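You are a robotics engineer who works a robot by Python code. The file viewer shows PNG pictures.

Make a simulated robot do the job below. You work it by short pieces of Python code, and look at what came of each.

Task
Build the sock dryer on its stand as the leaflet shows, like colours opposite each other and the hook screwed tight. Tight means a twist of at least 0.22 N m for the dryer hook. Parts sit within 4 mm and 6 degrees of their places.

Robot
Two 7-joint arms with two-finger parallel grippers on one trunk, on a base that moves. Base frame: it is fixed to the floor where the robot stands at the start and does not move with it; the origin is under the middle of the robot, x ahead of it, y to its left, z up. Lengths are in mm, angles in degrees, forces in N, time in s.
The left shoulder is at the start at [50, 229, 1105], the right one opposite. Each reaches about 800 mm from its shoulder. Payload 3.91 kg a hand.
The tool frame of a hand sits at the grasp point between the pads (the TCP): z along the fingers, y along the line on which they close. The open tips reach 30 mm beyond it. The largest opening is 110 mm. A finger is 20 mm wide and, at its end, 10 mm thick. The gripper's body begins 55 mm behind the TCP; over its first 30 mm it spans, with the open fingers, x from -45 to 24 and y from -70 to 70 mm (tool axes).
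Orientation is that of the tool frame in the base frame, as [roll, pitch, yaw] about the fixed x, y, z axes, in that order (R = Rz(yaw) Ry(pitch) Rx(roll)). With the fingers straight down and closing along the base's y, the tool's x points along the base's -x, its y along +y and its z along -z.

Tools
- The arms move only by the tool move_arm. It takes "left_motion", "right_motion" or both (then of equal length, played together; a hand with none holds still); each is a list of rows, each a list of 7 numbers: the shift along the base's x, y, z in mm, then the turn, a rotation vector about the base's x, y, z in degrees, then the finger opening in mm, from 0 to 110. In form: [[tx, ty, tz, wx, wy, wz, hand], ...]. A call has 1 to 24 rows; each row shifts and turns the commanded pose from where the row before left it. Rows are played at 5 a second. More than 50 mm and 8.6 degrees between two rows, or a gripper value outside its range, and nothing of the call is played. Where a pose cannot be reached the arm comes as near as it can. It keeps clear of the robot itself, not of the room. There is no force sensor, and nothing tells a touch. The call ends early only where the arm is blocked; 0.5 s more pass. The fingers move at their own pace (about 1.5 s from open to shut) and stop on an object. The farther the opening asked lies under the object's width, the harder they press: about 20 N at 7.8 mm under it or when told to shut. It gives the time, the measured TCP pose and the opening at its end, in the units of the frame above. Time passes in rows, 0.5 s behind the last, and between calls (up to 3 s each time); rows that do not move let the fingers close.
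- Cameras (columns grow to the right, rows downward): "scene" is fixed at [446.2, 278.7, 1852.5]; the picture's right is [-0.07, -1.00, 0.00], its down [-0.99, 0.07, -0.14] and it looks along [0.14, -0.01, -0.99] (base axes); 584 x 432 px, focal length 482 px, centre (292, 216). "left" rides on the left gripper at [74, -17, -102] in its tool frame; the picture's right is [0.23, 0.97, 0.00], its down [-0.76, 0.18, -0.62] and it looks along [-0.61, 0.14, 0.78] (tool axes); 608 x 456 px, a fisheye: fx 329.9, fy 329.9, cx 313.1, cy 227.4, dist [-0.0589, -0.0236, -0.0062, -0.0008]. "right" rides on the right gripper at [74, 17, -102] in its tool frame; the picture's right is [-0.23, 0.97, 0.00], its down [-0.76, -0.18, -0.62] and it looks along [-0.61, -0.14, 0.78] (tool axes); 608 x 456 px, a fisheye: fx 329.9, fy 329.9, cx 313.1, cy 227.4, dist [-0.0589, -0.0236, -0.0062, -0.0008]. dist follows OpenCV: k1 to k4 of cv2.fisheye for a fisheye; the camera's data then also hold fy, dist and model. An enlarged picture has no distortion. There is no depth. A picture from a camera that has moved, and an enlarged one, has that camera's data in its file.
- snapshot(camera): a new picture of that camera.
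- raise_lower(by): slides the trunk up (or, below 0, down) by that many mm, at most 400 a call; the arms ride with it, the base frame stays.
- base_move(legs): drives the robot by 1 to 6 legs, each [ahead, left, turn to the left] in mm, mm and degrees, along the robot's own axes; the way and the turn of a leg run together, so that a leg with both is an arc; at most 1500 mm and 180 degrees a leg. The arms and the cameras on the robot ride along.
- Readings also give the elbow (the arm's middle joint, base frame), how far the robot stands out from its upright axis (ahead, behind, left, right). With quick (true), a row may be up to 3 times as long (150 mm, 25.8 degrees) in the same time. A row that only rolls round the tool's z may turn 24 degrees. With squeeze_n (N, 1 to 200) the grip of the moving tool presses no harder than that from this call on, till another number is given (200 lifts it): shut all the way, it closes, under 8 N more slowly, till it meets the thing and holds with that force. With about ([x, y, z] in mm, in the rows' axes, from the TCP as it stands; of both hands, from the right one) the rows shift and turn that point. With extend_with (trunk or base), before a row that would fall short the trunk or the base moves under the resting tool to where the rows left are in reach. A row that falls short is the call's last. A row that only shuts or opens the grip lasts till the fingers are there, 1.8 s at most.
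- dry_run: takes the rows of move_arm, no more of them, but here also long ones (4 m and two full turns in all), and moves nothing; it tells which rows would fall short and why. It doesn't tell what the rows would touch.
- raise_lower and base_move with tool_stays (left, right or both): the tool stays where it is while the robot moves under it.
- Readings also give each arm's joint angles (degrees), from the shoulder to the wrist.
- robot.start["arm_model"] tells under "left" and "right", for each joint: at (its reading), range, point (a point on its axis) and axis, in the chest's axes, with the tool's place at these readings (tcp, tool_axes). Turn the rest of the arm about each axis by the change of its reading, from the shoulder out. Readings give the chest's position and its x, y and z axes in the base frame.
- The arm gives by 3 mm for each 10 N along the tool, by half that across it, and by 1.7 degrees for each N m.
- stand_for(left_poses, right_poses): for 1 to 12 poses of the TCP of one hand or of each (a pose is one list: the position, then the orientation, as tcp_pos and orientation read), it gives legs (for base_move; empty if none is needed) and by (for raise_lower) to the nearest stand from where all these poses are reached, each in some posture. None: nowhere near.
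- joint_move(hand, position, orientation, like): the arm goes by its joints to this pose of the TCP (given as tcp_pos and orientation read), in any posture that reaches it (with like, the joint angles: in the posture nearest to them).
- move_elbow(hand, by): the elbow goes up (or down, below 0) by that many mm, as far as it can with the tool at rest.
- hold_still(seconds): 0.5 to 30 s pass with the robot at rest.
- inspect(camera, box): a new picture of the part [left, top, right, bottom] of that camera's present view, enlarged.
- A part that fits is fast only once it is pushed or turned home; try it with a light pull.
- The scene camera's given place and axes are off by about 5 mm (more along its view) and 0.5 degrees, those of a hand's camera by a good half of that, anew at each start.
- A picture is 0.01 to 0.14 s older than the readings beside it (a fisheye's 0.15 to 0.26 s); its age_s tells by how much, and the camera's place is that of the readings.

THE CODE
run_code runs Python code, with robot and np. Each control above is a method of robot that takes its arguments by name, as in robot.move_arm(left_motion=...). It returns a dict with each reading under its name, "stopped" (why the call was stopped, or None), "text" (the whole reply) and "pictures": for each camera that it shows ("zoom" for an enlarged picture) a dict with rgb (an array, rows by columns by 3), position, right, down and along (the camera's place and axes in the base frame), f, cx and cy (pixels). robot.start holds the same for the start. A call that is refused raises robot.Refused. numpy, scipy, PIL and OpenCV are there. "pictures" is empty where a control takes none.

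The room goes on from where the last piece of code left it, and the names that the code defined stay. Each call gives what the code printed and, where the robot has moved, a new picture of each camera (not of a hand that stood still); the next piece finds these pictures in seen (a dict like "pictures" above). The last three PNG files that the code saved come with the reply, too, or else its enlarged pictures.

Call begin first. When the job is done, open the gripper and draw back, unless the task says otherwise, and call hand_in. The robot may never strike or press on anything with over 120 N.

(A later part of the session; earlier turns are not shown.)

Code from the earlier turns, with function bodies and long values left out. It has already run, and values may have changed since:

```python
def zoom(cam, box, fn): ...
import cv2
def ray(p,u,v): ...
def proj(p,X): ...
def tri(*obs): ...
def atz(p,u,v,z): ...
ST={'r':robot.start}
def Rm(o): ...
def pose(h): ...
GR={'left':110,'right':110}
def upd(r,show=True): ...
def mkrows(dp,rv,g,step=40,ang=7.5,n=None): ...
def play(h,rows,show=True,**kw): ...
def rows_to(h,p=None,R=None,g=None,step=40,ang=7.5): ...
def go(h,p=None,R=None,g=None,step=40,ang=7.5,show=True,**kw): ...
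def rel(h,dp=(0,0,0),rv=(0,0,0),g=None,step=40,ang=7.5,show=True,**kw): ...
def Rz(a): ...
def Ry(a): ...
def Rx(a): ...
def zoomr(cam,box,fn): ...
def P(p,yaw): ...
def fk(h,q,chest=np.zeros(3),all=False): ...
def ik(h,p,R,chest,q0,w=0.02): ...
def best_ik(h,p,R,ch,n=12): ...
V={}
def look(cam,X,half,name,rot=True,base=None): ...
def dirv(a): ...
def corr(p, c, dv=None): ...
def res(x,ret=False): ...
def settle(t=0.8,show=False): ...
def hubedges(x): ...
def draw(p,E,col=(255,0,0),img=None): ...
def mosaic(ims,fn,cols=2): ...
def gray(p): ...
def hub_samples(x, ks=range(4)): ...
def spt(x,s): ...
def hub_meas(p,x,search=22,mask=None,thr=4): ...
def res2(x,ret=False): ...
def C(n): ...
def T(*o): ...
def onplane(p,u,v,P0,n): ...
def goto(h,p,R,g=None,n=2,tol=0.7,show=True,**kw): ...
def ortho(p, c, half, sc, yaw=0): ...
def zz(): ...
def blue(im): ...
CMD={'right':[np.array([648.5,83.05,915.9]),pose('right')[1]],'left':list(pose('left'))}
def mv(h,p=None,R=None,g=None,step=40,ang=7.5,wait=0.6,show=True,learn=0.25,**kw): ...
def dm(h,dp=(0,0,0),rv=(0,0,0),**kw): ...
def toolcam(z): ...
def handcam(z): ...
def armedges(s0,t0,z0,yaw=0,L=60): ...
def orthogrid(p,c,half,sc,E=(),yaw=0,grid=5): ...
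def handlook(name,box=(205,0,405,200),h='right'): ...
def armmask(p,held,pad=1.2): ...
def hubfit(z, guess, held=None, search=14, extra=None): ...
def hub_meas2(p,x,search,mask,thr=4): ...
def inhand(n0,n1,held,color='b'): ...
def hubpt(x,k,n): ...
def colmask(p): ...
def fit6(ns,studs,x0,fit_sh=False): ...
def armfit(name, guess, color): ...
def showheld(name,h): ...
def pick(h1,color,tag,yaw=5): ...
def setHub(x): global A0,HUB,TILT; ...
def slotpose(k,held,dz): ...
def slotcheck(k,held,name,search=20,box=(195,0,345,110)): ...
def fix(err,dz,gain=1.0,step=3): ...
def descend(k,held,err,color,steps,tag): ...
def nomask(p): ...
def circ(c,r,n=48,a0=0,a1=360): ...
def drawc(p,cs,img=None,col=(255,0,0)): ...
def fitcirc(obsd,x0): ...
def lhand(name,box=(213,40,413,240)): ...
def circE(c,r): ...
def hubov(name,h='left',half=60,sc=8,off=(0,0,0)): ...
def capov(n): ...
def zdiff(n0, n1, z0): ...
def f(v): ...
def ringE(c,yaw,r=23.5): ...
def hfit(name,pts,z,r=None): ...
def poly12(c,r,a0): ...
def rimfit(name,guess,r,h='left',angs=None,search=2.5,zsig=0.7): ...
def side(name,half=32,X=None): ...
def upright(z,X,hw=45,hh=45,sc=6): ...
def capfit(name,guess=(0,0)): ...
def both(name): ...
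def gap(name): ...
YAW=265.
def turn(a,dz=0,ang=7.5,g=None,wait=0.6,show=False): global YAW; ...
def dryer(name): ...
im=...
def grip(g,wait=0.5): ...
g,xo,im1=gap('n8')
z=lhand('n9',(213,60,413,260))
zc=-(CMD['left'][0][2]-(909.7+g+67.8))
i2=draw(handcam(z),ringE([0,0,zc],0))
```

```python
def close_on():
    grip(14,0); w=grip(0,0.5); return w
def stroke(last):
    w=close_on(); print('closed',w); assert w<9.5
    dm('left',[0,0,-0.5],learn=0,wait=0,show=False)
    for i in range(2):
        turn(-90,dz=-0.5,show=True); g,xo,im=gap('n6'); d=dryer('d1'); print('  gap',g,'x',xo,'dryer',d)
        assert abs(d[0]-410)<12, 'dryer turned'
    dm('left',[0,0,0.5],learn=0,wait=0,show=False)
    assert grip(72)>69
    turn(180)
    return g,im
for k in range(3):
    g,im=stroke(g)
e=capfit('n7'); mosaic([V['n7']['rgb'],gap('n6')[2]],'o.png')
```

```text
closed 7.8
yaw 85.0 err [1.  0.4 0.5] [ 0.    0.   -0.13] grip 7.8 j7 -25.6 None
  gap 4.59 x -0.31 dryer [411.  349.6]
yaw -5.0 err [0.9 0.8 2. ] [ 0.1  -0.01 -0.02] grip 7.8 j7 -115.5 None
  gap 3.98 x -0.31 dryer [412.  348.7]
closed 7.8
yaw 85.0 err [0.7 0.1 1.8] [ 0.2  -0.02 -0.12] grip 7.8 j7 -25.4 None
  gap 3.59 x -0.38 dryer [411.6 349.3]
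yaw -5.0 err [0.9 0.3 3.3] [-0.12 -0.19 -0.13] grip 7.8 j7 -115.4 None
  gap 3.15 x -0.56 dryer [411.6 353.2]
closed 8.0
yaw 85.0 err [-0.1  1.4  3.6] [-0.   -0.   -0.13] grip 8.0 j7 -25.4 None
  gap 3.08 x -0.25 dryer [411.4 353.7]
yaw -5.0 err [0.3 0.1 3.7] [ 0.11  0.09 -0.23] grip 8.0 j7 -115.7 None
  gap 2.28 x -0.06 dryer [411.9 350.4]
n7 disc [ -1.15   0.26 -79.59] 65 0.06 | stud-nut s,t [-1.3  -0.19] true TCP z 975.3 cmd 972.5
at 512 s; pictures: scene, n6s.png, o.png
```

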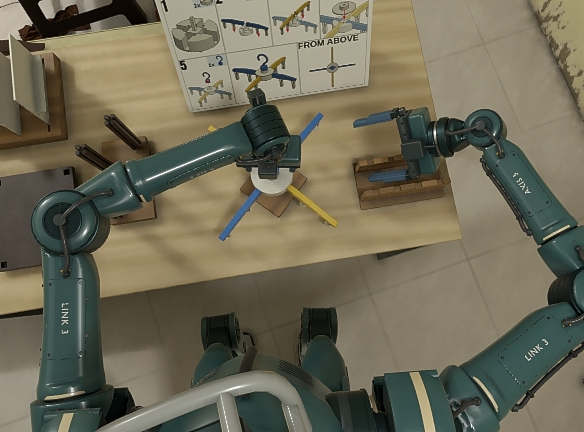

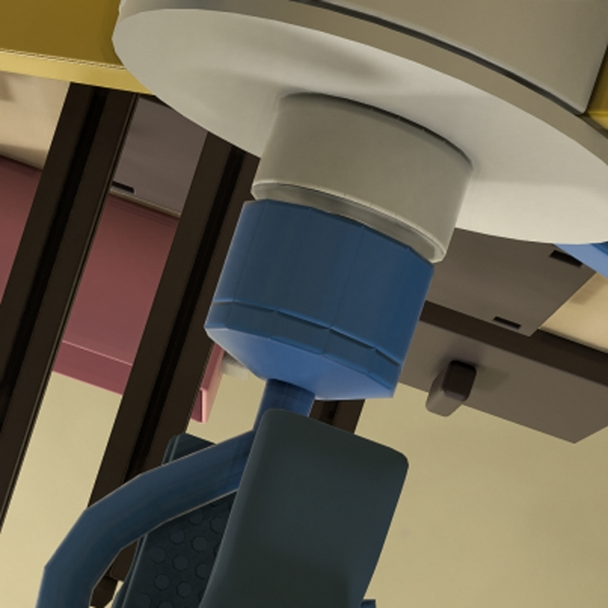

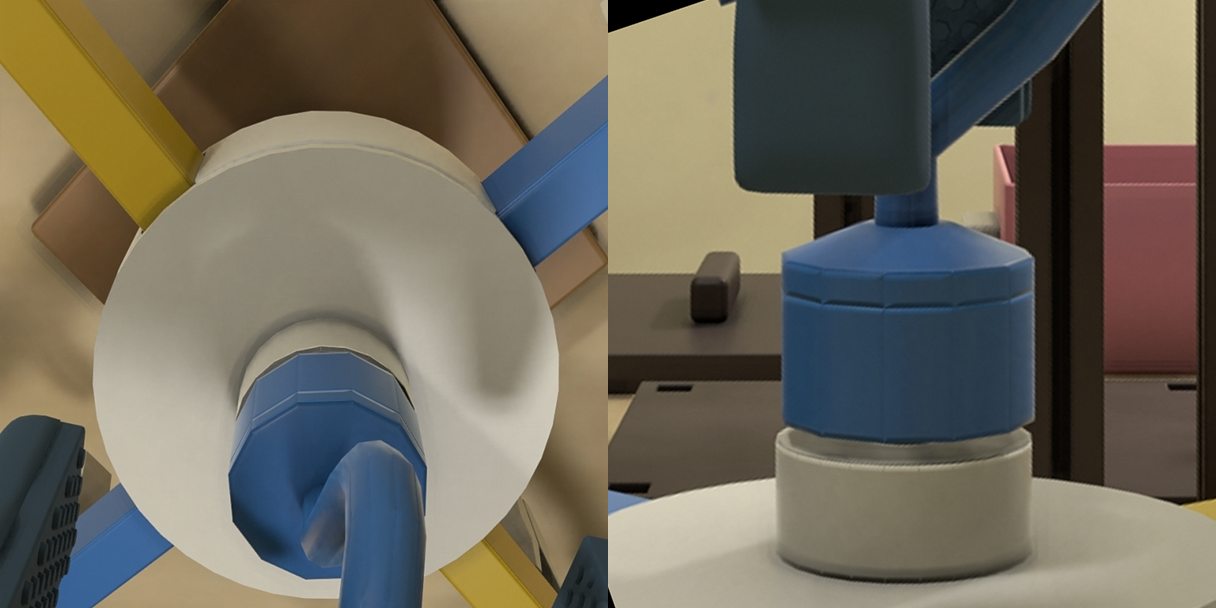

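```python
CMD['left'][0]=np.array([675.0,298.3,975.3])
def standview(name):
    z=robot.inspect(camera='scene',box=[215,105,345,245])['pictures']['zoom']; z['cam']='scene'; V[name]=z; return z
standview('st0')
dm('left',[0,0,-3],learn=0)
e=capfit('n7')
w=close_on(); print('closed',w); assert w<9.5
turn(-90,dz=-1,show=True); g,xo,im=gap('n6'); print('  gap',g,'x',xo,'dryer',dryer('d1'))
turn(-90,dz=-1,show=True); g,xo,im=gap('n6'); print('  gap',g,'x',xo,'dryer',dryer('d1'))
assert grip(72)>69
turn(180)
e=capfit('n7'); g,xo,im=gap('n6'); print(g)
mosaic([V['st0']['rgb'],im],'o.png')
```

```text
t 513.2 left [673.2 297.6 972.4] err [-1.8 -0.7  0.1] [ 0.1 -0.1 -0.1] grip 71.9 q [ 93.   3. -97.  73. -85.  84.  64.]
n7 disc [ -1.19  -0.83 -76.61] 58 0.06 | stud-nut s,t [-1.34 -1.28] true TCP z 972.3 cmd 972.3
closed 8.1
yaw 85.0 err [-0.7  1.2  2.2] [ 0.28 -0.23 -0.03] grip 8.1 j7 -25.3 None
  gap 1.57 x -0.5 dryer [410.6 348.8]
yaw -5.0 err [-0.3  0.9  2.2] [ 0.09 -0.11 -0.32] grip 8.1 j7 -115.7 None
  gap 1.08 x -0.44 dryer [411.1 351.9]
n7 disc [ -0.83   0.1  -74.79] 58 0.09 | stud-nut s,t [-0.98 -0.35] true TCP z 970.5 cmd 970.3
1.13
at 530 s; pictures: scene, left, n6s.png, o.png
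```

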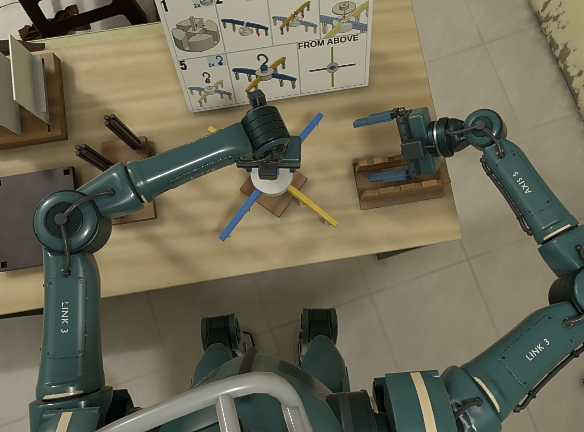

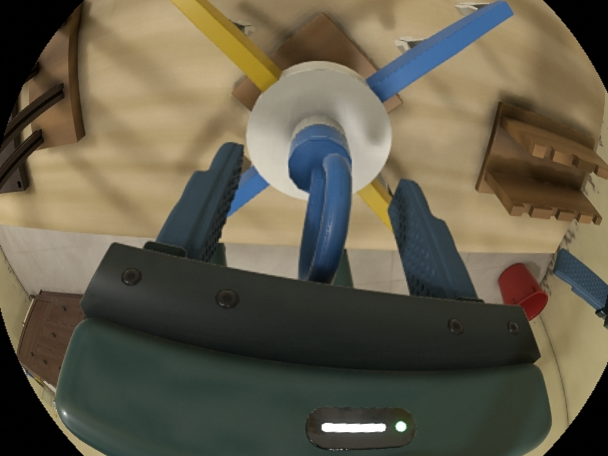

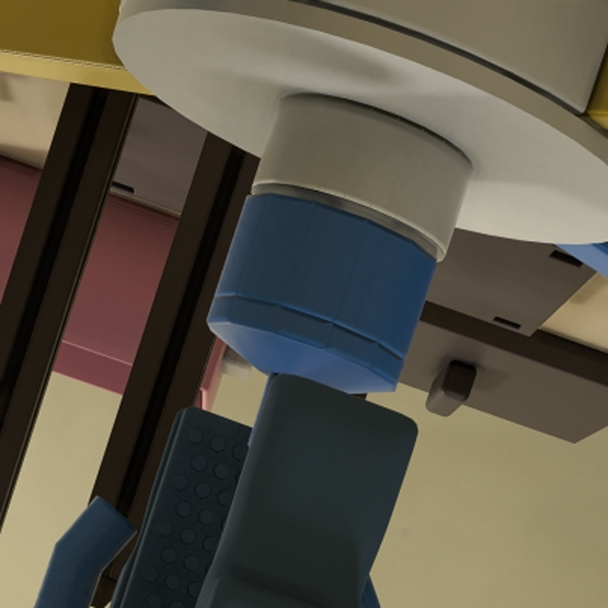

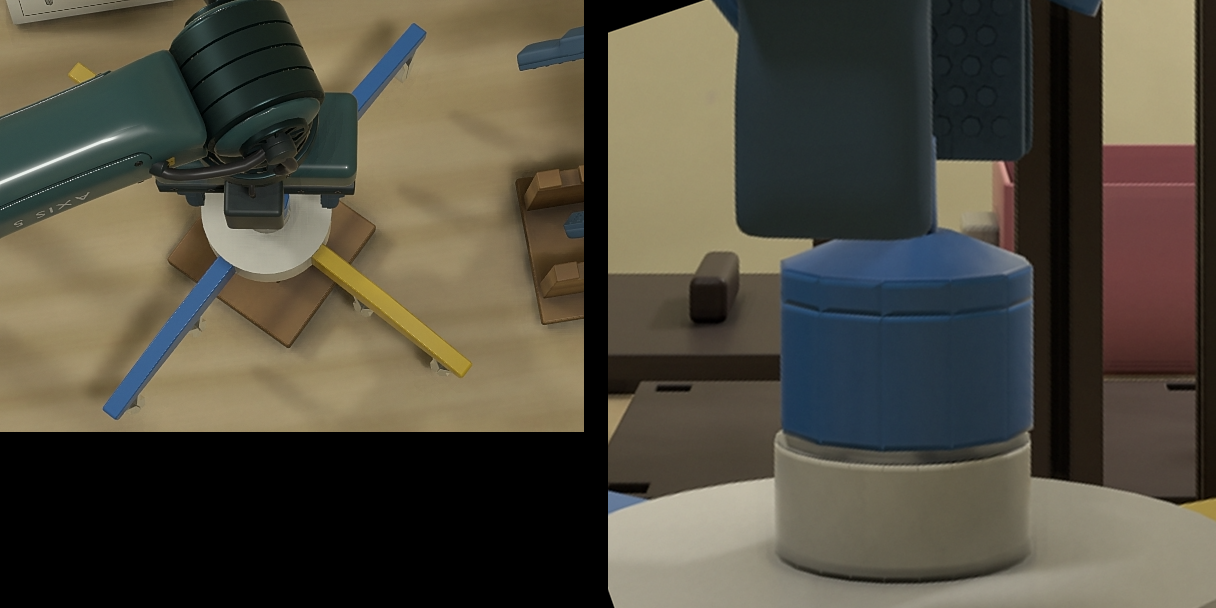

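```python
def tipang(name='st1'):
    z=standview(name); f=z['rgb'].astype(np.float32)
    m=(((f[...,0]+f[...,1])/2-f[...,2])/(f.sum(2)+20)>0.26); m[:280]=False; m[:,:370]=False; m[:,500:]=False
    m=cv2.morphologyEx(m.astype(np.uint8),cv2.MORPH_OPEN,np.ones((5,5),np.uint8)); ys,xs=np.nonzero(m)
    P_=atz(z,xs.mean(),ys.mean(),880)-atz(z,266,203,880)
    return round(float(np.degrees(np.arctan2(P_[1],P_[0]))),2)
dm('left',[1,0,1],learn=0)
w=close_on(); print('closed',w); assert w<9.5
A_=tipang(); print('dryer angle',A_)
def yawerr(): return round(float((pose('left')[1]*CMD['left'][1].inv()).as_rotvec(degrees=True)[2]),2)
for i in range(10):
    turn(-20,dz=-1 if i in(0,5) else 0,ang=5)
    a=tipang(); g,xo,im=gap('n6'); w=ST['r']['left_grip_width']
    print('yaw',YAW,'yaw err',yawerr(),'j7',ST['r']['left_joint angles'][6],'grip',w,'gap',g,'dryer',round(a-A_,2))
    if abs(a-A_)>1.5 or w>8.6 or yawerr()>0.35: break
mosaic([V['st1']['rgb'],im],'o.png')
```

```text
t 530.7 left [675.5 297.9 971.2] err [-0.5 -0.4 -0.1] [-0.   0.  -0.1] grip 72.4 q [ 91.   3. -96.  73. -87.  85.  64.]
closed 7.9
dryer angle -135.14
yaw 155.0 yaw err -0.13 j7 44.4 grip 7.9 gap 0.96 dryer 0.96
yaw 135.0 yaw err -0.23 j7 24.3 grip 7.9 gap 0.84 dryer 0.42
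yaw 115.0 yaw err -0.22 j7 4.2 grip 7.9 gap 0.77 dryer -0.14
yaw 95.0 yaw err -0.03 j7 -15.6 grip 7.9 gap 0.58 dryer 0.23
yaw 75.0 yaw err 0.07 j7 -35.5 grip 7.9 gap 0.47 dryer -0.21
yaw 55.0 yaw err 0.07 j7 -55.8 grip 7.9 gap 0.38 dryer 0.61
yaw 35.0 yaw err -0.23 j7 -76.0 grip 7.9 gap 0.27 dryer 0.94
yaw 15.0 yaw err -0.13 j7 -95.9 grip 7.9 gap 0.21 dryer 0.63
yaw -5.0 yaw err -0.03 j7 -115.8 grip 7.9 gap 0.12 dryer 0.82
yaw -25.0 yaw err 0.07 j7 -135.8 grip 7.9 gap -0.11 dryer 0.99
at 550 s; pictures: scene, left, n6s.png, o.png
```

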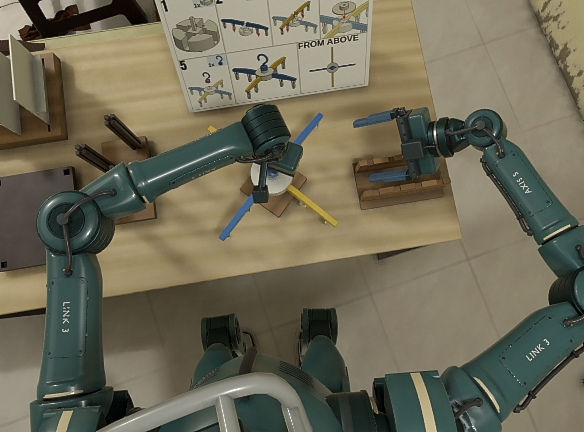

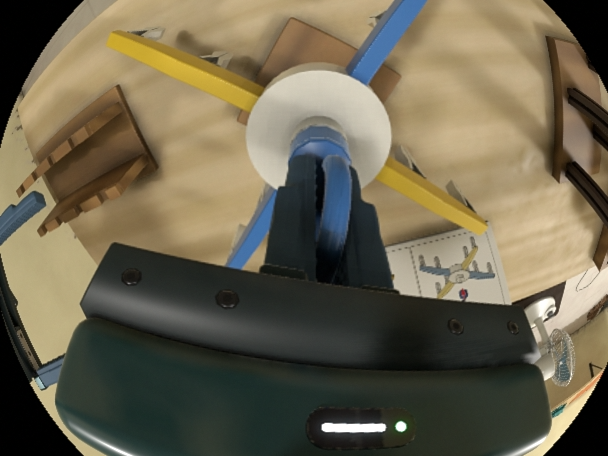

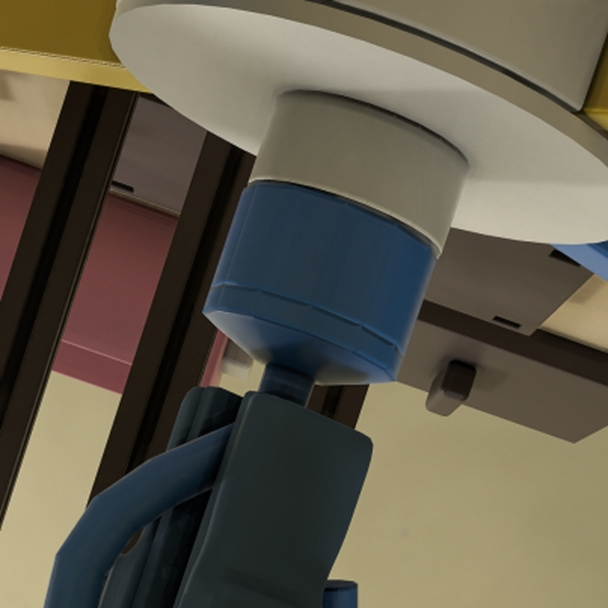

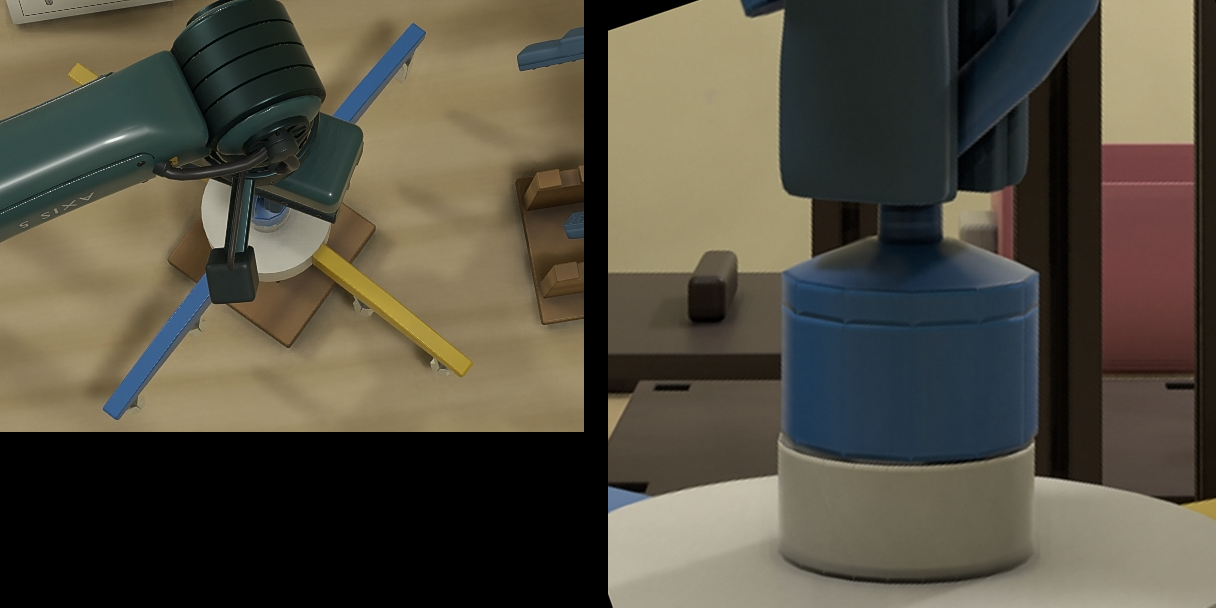

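```python
assert grip(72)>69
turn(180)
e=capfit('n7')
def reg(a,b,box):
    A=cv2.GaussianBlur(a['rgb'][box[1]:box[3],box[0]:box[2],2].astype(np.float32),(0,0),1.5); B=cv2.GaussianBlur(b['rgb'][box[1]:box[3],box[0]:box[2],2].astype(np.float32),(0,0),1.5)
    Wm=np.eye(2,3,dtype=np.float32); cv2.findTransformECC(A,B,Wm,cv2.MOTION_TRANSLATION); return Wm[:,2].round(2)
def dryer2():
    z=standview('st1'); t=reg(V['st0'],z,(420,335,490,395)); c=reg(V['st0'],z,(262,318,315,360))
    return t,c
w=close_on(); print('closed',w,dryer2()); assert w<9.5
for i in range(14):
    turn(-6,ang=2)
    t,c=dryer2(); g,xo,im=gap('n6'); w=ST['r']['left_grip_width']
    print('yaw',YAW,'yaw err',yawerr(),'j7',ST['r']['left_joint angles'][6],'grip',w,'gap',g,'tip px',t,'stand px',c)
    if np.abs(t).max()>5 or np.abs(c).max()>1.2 or w>8.5 or yawerr()>0.35: break
lhand('n10',(213,60,413,260))
mosaic([V['st1']['rgb'],im,V['n10']['rgb']],'o.png')
```

```text
n7 disc [  0.58   0.23 -73.51] 56 0.06 | stud-nut s,t [ 0.54 -0.32] true TCP z 969.2 cmd 969.3
closed 7.9 (array([ 0.32, -0.96], dtype=float32), array([0.01, 0.01], dtype=float32))
yaw 149.0 yaw err 0.28 j7 38.4 grip 7.9 gap 0.09 tip px [-0.45 -0.03] stand px [0.02 0.03]
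yaw 143.0 yaw err -0.02 j7 32.2 grip 7.9 gap 0.32 tip px [-0.45 -0.09] stand px [-0.01  0.01]
yaw 137.0 yaw err -0.12 j7 26.3 grip 7.9 gap 0.38 tip px [-0.46  0.05] stand px [ 0.02 -0.  ]
yaw 131.0 yaw err 0.27 j7 20.6 grip 7.9 gap 0.56 tip px [-0.42 -0.08] stand px [0.   0.02]
yaw 125.0 yaw err 0.07 j7 14.4 grip 7.9 gap 0.72 tip px [-0.4  -0.03] stand px [ 0.02 -0.01]
yaw 119.0 yaw err -0.02 j7 8.2 grip 7.9 gap 0.7 tip px [-0.34 -0.34] stand px [ 0.01 -0.  ]
yaw 113.0 yaw err 0.27 j7 2.6 grip 7.9 gap 0.89 tip px [ 0.21 -0.72] stand px [0.   0.03]
yaw 107.0 yaw err -0.02 j7 -3.7 grip 7.9 gap 0.65 tip px [-0.27 -0.48] stand px [ 0.   -0.01]
yaw 101.0 yaw err -0.22 j7 -9.7 grip 7.9 gap 0.78 tip px [ 0.13 -0.67] stand px [-0.01  0.01]
yaw 95.0 yaw err -0.03 j7 -15.6 grip 7.9 gap 0.69 tip px [-0.13 -0.5 ] stand px [ 0.02 -0.02]
yaw 89.0 yaw err 0.07 j7 -21.4 grip 7.9 gap 0.75 tip px [ 0.29 -0.91] stand px [ 0.03 -0.02]
yaw 83.0 yaw err -0.03 j7 -27.8 grip 7.9 gap 0.61 tip px [ 0.59 -1.4 ] stand px [ 0.01 -0.01]
yaw 77.0 yaw err -0.03 j7 -33.7 grip 7.9 gap 0.79 tip px [ 1.16 -1.95] stand px [0.01 0.03]
yaw 71.0 yaw err 0.17 j7 -39.6 grip 7.9 gap 0.76 tip px [ 0.76 -1.53] stand px [-0.01 -0.  ]
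at 582 s; pictures: scene, left, n6s.png, o.png
```

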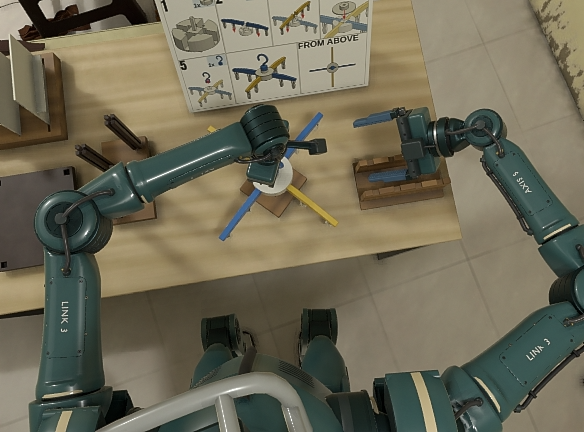

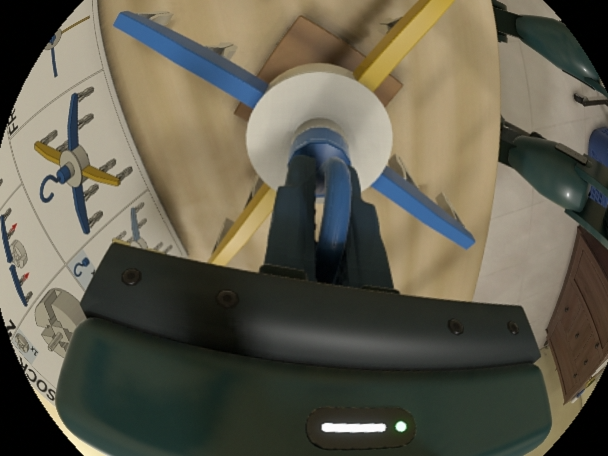

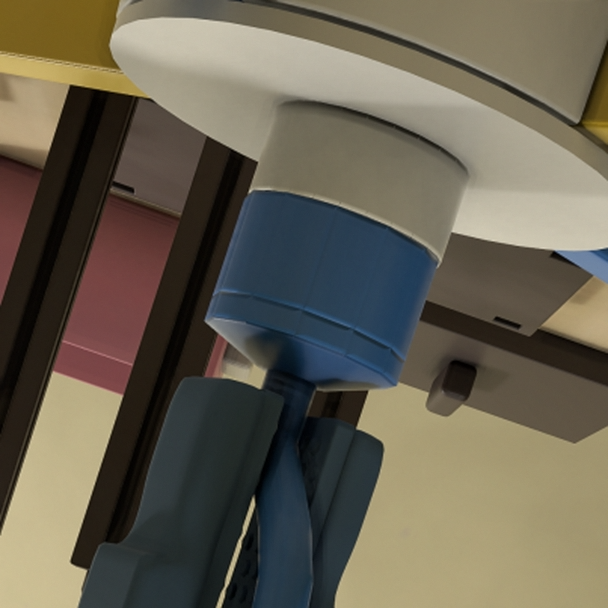

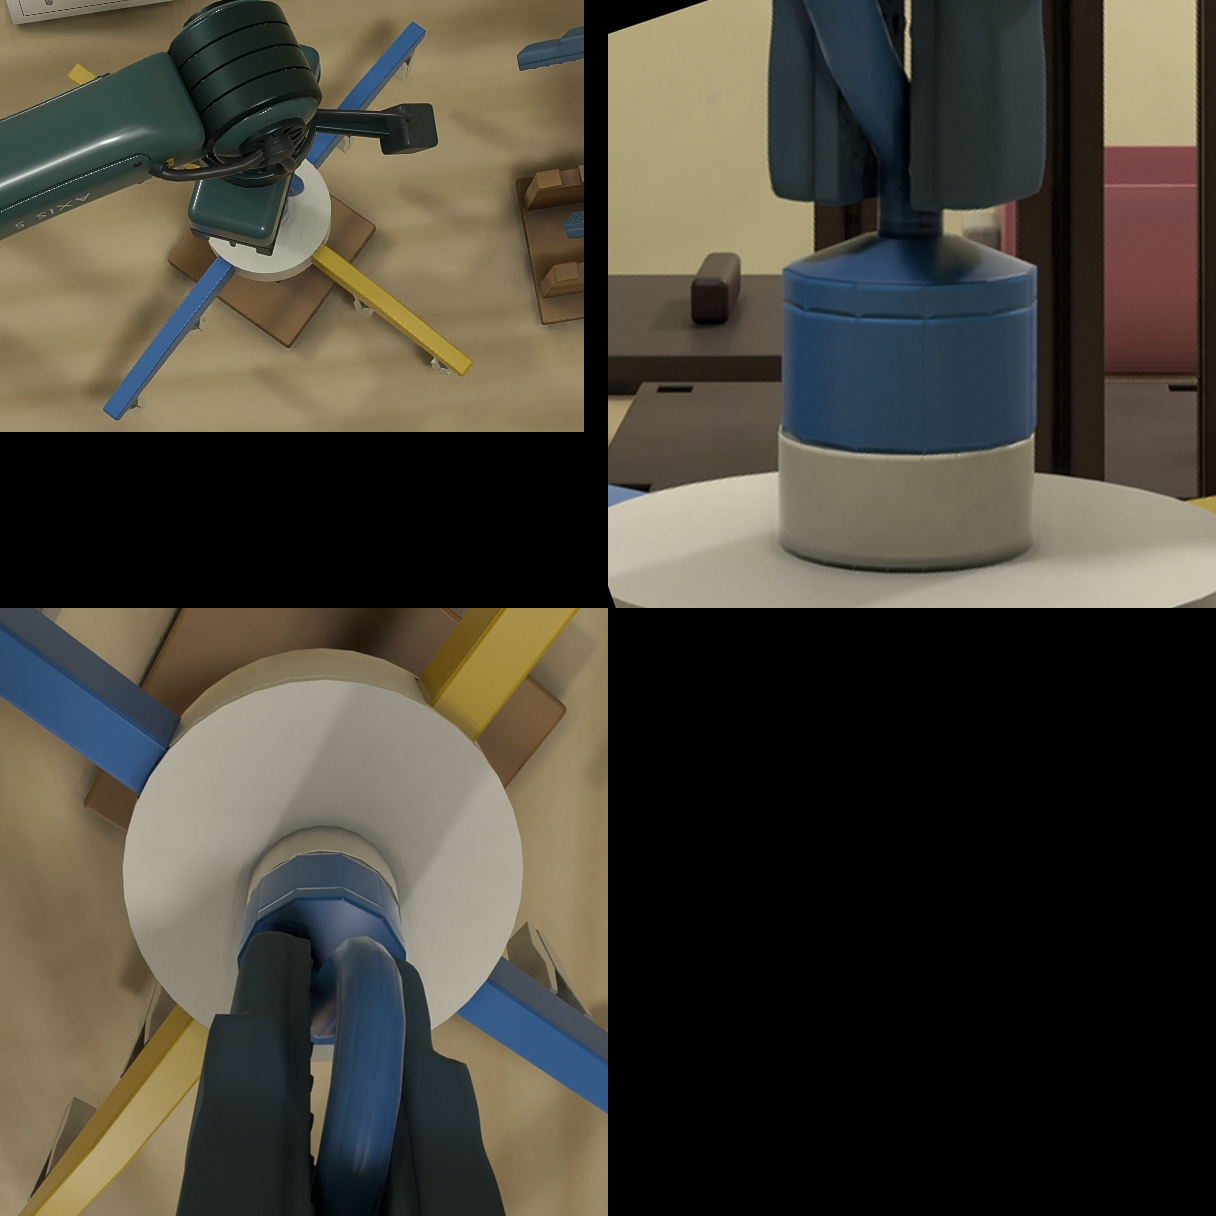

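```python
dm('left',[0,0,-2],learn=0,step=1)
def hooktwist(n1,n0='n10'):
    return reg(V[n0],V[n1],(325,320,410,420))
for i in range(16):
    turn(-6,ang=2)
    t,c=dryer2(); g,xo,im=gap('n6'); w=ST['r']['left_grip_width']; lhand('n11',(213,60,413,260))
    print('yaw',YAW,'yaw err',yawerr(),'grip',w,'gap',g,'tip px',t,'stand px',c,'ring px',hooktwist('n11'))
    if np.abs(t).max()>5 or np.abs(c).max()>1.2 or w>8.5 or yawerr()>0.45: break
mosaic([V['st1']['rgb'],im,V['n11']['rgb']],'o.png')
```

```text
t 583.0 left [674.7 297.8 969.4] err [-1.3 -0.5  2.1] [-0.2  0.2 -0. ] grip 7.9 q [ 90.   4. -94.  73. -89.  86. -40.]
yaw 65.0 yaw err -0.03 grip 7.9 gap -0.3 tip px [ 0.21 -0.76] stand px [0.01 0.01] ring px [-0.16 -0.65]
yaw 59.0 yaw err -0.03 grip 7.9 gap -0.42 tip px [ 0.03 -0.62] stand px [ 0.02 -0.  ] ring px [-0.11 -0.77]
yaw 53.0 yaw err 0.27 grip 7.9 gap -0.27 tip px [ 0.34 -0.94] stand px [ 0.02 -0.01] ring px [ 0.31 -0.48]
yaw 47.0 yaw err -0.03 grip 7.9 gap -0.41 tip px [ 0.68 -1.33] stand px [ 0.   -0.01] ring px [ 0.65 -0.36]
yaw 41.0 yaw err -0.12 grip 7.9 gap -0.51 tip px [ 0.75 -1.32] stand px [0.01 0.02] ring px [ 0.86 -0.55]
yaw 35.0 yaw err -0.02 grip 7.9 gap -0.61 tip px [ 0.63 -1.09] stand px [-0.02 -0.01] ring px [1.04 0.17]
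yaw 29.0 yaw err -0.22 grip 7.9 gap -0.42 tip px [ 0.96 -1.21] stand px [-0.02 -0.  ] ring px [1.26 1.39]
yaw 23.0 yaw err 0.08 grip 7.9 gap -0.45 tip px [ 0.89 -1.1 ] stand px [ 0.02 -0.  ] ring px [2.2  4.41]
yaw 17.0 yaw err -0.12 grip 7.9 gap -0.58 tip px [ 0.66 -0.8 ] stand px [0.04 0.01] ring px [ 3.66 10.81]
yaw 11.0 yaw err -0.13 grip 7.9 gap -0.76 tip px [ 0.66 -0.83] stand px [-0.01  0.02] ring px [2.85 8.48]
yaw 5.0 yaw err -0.02 grip 7.9 gap -0.75 tip px [ 0.75 -0.85] stand px [0.02 0.01] ring px [0.48 2.85]
yaw -1.0 yaw err 0.27 grip 7.9 gap -0.84 tip px [ 0.81 -0.98] stand px [0.02 0.01] ring px [-0.8   0.32]
yaw -7.0 yaw err 0.08 grip 7.9 gap -0.76 tip px [ 1.   -1.05] stand px [0.01 0.02] ring px [-1.69 -1.32]
yaw -13.0 yaw err 0.17 grip 7.9 gap -0.85 tip px [ 0.96 -0.97] stand px [0.02 0.02] ring px [-1.83 -1.72]
yaw -19.0 yaw err -0.03 grip 7.9 gap -0.92 tip px [ 1.27 -1.36] stand px [0.02 0.  ] ring px [-1.43 -1.65]
yaw -25.0 yaw err 0.27 grip 7.9 gap -1.02 tip px [ 1.3  -1.31] stand px [ 0.02 -0.01] ring px [-0.85 -1.26]
at 607 s; pictures: scene, left, n6s.png, o.png
```

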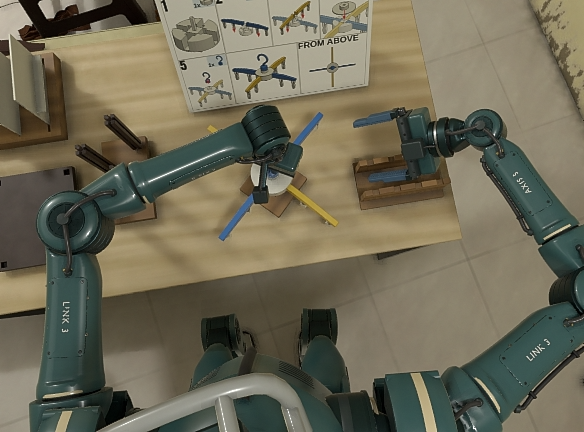

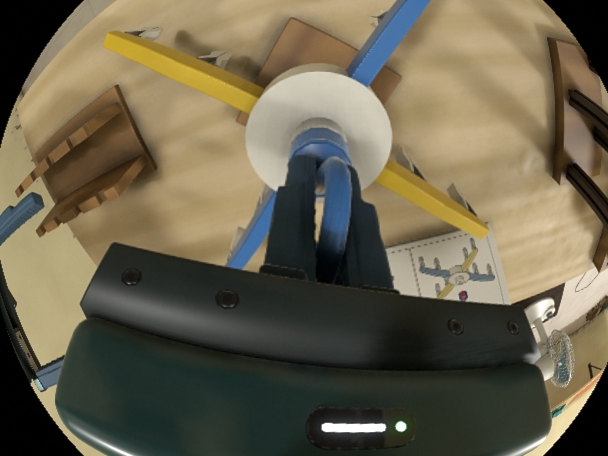

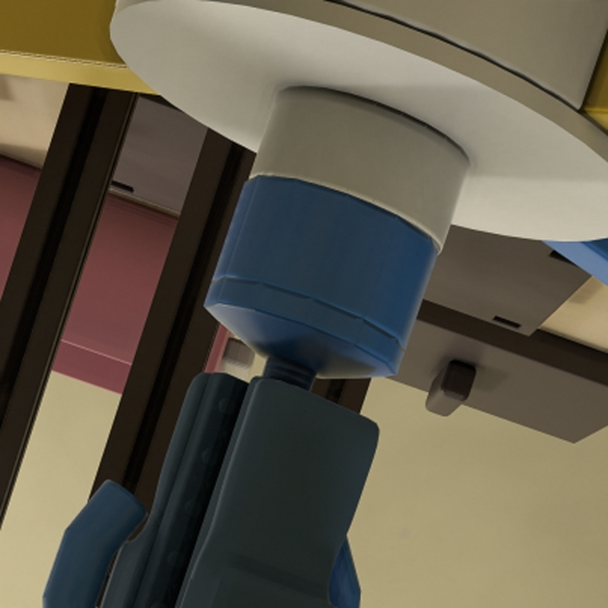

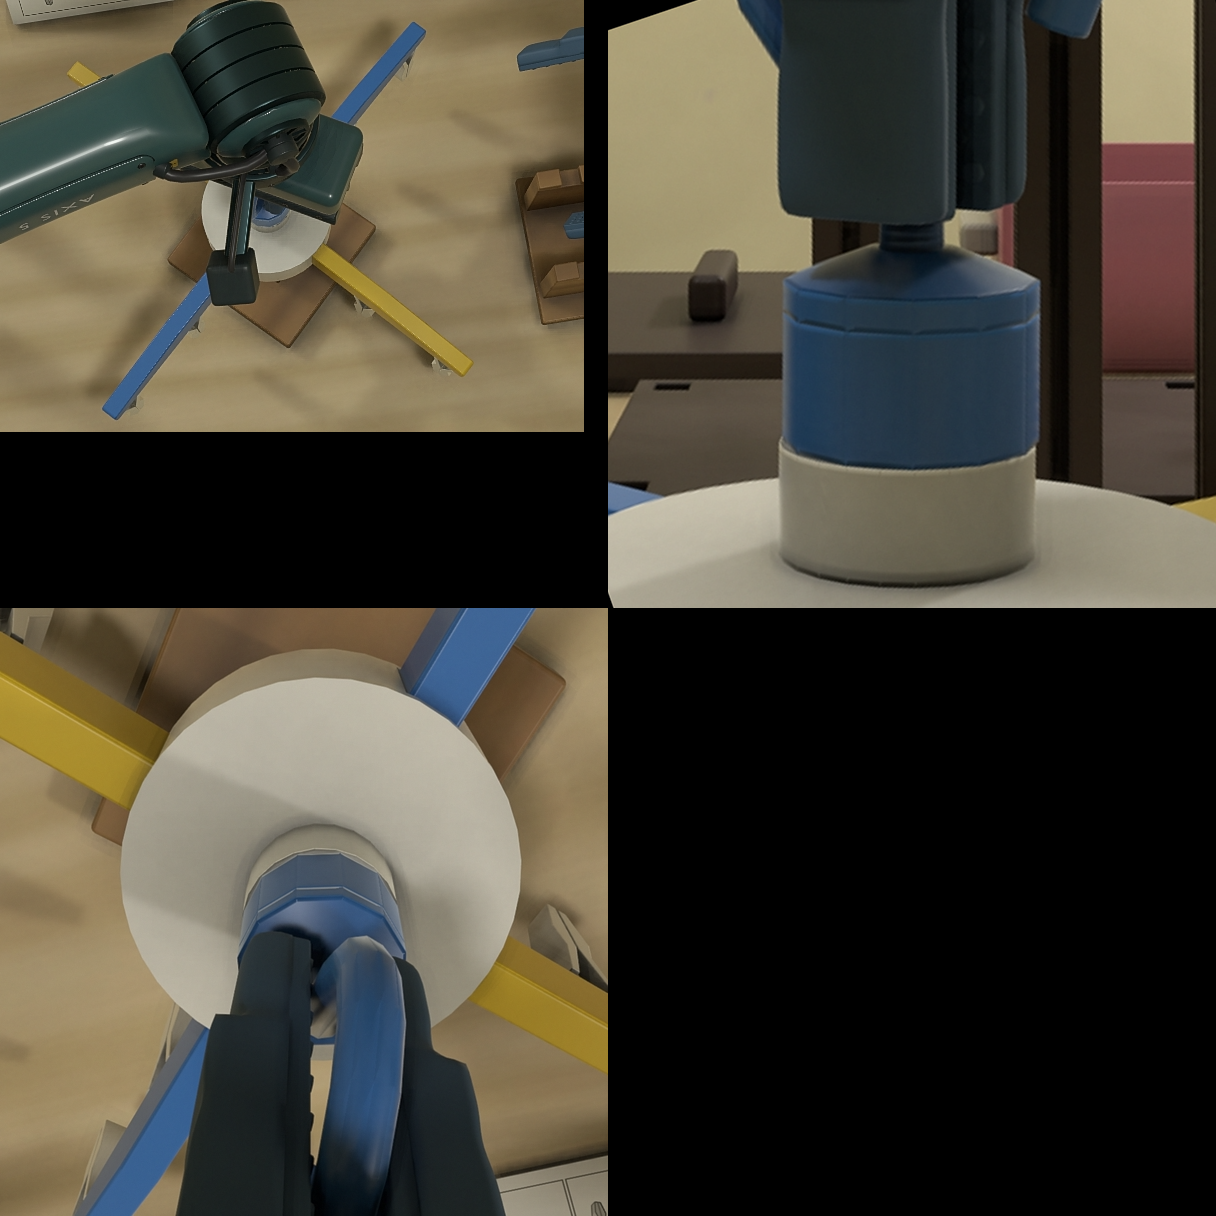

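```python
dm('left',[0,0,1],learn=0,wait=0,show=False)
assert grip(72)>69
turn(180)
e=capfit('n7')
w=close_on(); print('closed',w,dryer2()); assert w<9.5
dm('left',[0,0,-1],learn=0,step=1)
lhand('n10',(213,60,413,260))
for i in range(24):
    turn(-6,ang=2)
    t,c=dryer2(); g,xo,im=gap('n6'); w=ST['r']['left_grip_width']
    print('yaw',YAW,'yaw err',yawerr(),'grip',w,'gap',g,'tip px',t,'stand px',c)
    if np.abs(t).max()>5 or np.abs(c).max()>1.2 or w>8.4 or yawerr()>0.45: break
lhand('n11',(213,60,413,260))
mosaic([V['st1']['rgb'],im,V['n10']['rgb'],V['n11']['rgb']],'o.png')
```

```text
n7 disc [  0.63   0.75 -74.37] 56 0.05 | stud-nut s,t [0.59 0.2 ] true TCP z 970.1 cmd 968.3
closed 8.0 (array([ 1.18, -0.84], dtype=float32), array([0.  , 0.01], dtype=float32))
t 618.3 left [675.8 297.3 968.1] err [-0.2 -1.   0.8] [ 0.1  0.  -0.2] grip 8.0 q [ 90.   3. -95.  72. -88.  85.  44.]
yaw 149.0 yaw err 0.27 grip 8.0 gap -0.99 tip px [ 1.12 -0.67] stand px [0.01 0.02]
yaw 143.0 yaw err -0.12 grip 8.0 gap -1.03 tip px [ 1.11 -0.54] stand px [0.02 0.01]
yaw 137.0 yaw err -0.12 grip 8.0 gap -1.09 tip px [0.8  0.07] stand px [0.03 0.  ]
yaw 131.0 yaw err 0.07 grip 8.0 gap -1.12 tip px [0.71 0.17] stand px [ 0.03 -0.02]
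yaw 125.0 yaw err 0.07 grip 8.0 gap -1.13 tip px [0.62 0.28] stand px [ 0.01 -0.  ]
yaw 119.0 yaw err 0.17 grip 8.0 gap -1.19 tip px [0.6  0.36] stand px [ 0.   -0.01]
yaw 113.0 yaw err 0.08 grip 8.0 gap -1.22 tip px [0.68 0.33] stand px [0.01 0.01]
yaw 107.0 yaw err 0.07 grip 8.0 gap -1.26 tip px [0.61 0.44] stand px [0.   0.01]
yaw 101.0 yaw err -0.12 grip 8.0 gap -1.29 tip px [0.69 0.35] stand px [-0.    0.01]
yaw 95.0 yaw err 0.17 grip 8.0 gap -1.22 tip px [0.8  0.54] stand px [-0.01  0.03]
yaw 89.0 yaw err 0.07 grip 8.0 gap -1.23 tip px [0.47 0.67] stand px [-0.01 -0.01]
yaw 83.0 yaw err 0.08 grip 8.0 gap -1.34 tip px [0.43 0.69] stand px [ 0.01 -0.01]
yaw 77.0 yaw err 0.07 grip 8.0 gap -1.28 tip px [0.3  0.99] stand px [ 0. -0.]
yaw 71.0 yaw err 0.57 grip 8.0 gap -1.36 tip px [0.22 1.13] stand px [-0.   -0.02]
at 639 s; pictures: scene, left, n6s.png, o.png
```

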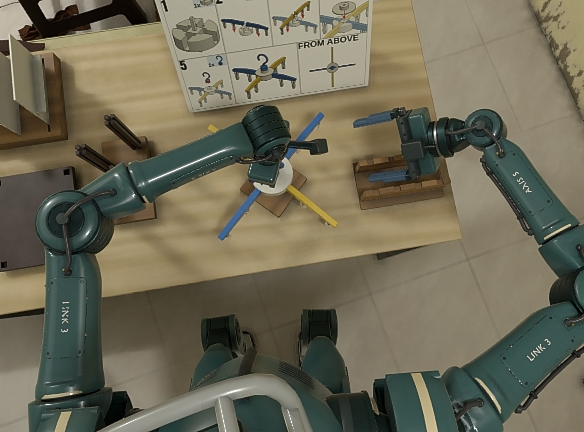

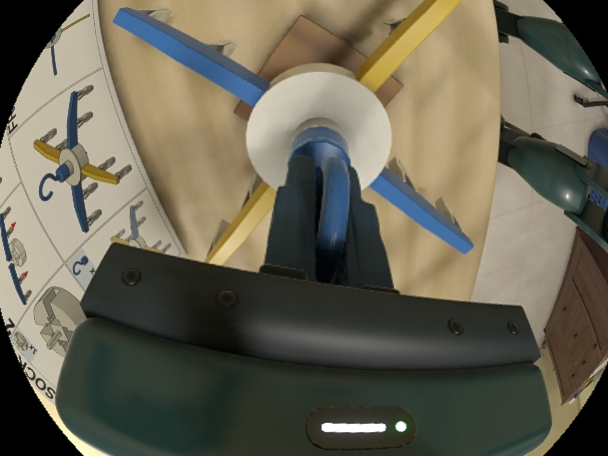

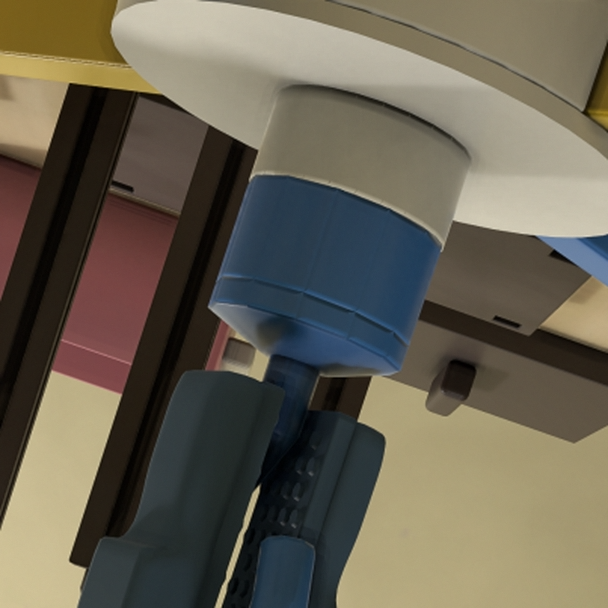

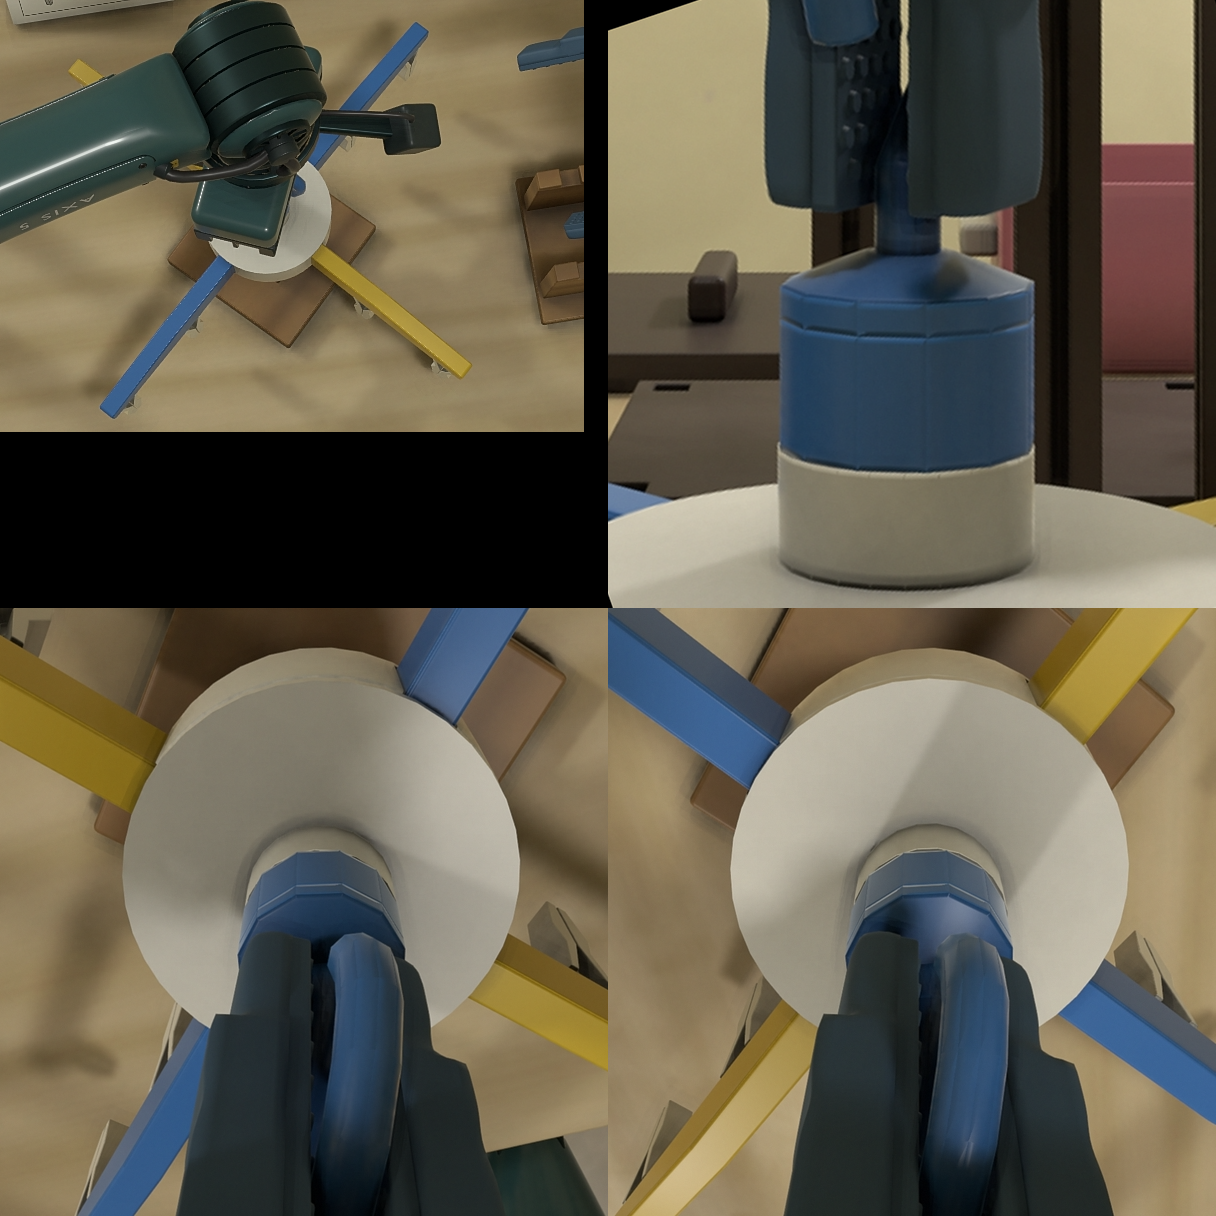

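```python
def nutpx(n1,n0='n10'):
    def E(n):
        g=cv2.GaussianBlur(V[n]['rgb'].astype(np.float32).mean(2),(0,0),1.0); return (g-cv2.GaussianBlur(g,(0,0),4))[240:305,270:385]
    Wm=np.eye(2,3,dtype=np.float32); cv2.findTransformECC(E(n0),E(n1),Wm,cv2.MOTION_TRANSLATION); return Wm[:,2].round(2)
print('now',nutpx('n11'),ST['r']['left_joint angles'])
for i in range(10):
    turn(-3,ang=1)
    t,c=dryer2(); g,xo,im=gap('n6'); w=ST['r']['left_grip_width']; lhand('n11',(213,60,413,260))
    print('yaw',YAW,'yaw err',yawerr(),'j7',ST['r']['left_joint angles'][6],'grip',w,'gap',g,'tip px',t,'stand px',c,'nut px',nutpx('n11'))
    if np.abs(t).max()>5 or np.abs(c).max()>1.2 or w>8.4 or yawerr()>0.7: break
mosaic([V['st1']['rgb'],im,V['n10']['rgb'],V['n11']['rgb']],'o.png')
```

```text
now [ 0.74 -0.14] [89.4, 3.3, -94.6, 72.6, -89.1, 85.6, -39.1]
yaw 68.0 yaw err 0.58 j7 -42.2 grip 8.0 gap -1.33 tip px [0.24 1.06] stand px [0.02 0.01] nut px [ 0.7  -0.12]
yaw 65.0 yaw err 0.18 j7 -45.5 grip 8.1 gap -1.36 tip px [0.12 1.26] stand px [0.02 0.01] nut px [ 0.62 -0.15]
yaw 62.0 yaw err 0.58 j7 -47.9 grip 8.1 gap -1.36 tip px [-0.    1.35] stand px [0.02 0.02] nut px [ 0.26 -0.18]
yaw 59.0 yaw err 0.57 j7 -51.1 grip 8.1 gap -1.35 tip px [0.08 1.3 ] stand px [0.03 0.01] nut px [ 0.2  -0.28]
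yaw 56.0 yaw err 0.47 j7 -54.0 grip 8.1 gap -1.23 tip px [-0.09  1.65] stand px [-0.04 -0.01] nut px [ 0.23 -0.27]
yaw 53.0 yaw err 0.47 j7 -57.3 grip 8.2 gap -1.37 tip px [-0.07  1.38] stand px [-0.03  0.03] nut px [ 0.07 -0.38]
yaw 50.0 yaw err 0.47 j7 -60.1 grip 8.4 gap -1.32 tip px [-0.02  1.36] stand px [0.02 0.01] nut px [ 0.21 -0.45]
yaw 47.0 yaw err 0.57 j7 -62.9 grip 8.5 gap -1.39 tip px [-0.18  1.88] stand px [0. 0.] nut px [-0.57 -0.44]
at 650 s; pictures: scene, left, n6s.png, o.png
```

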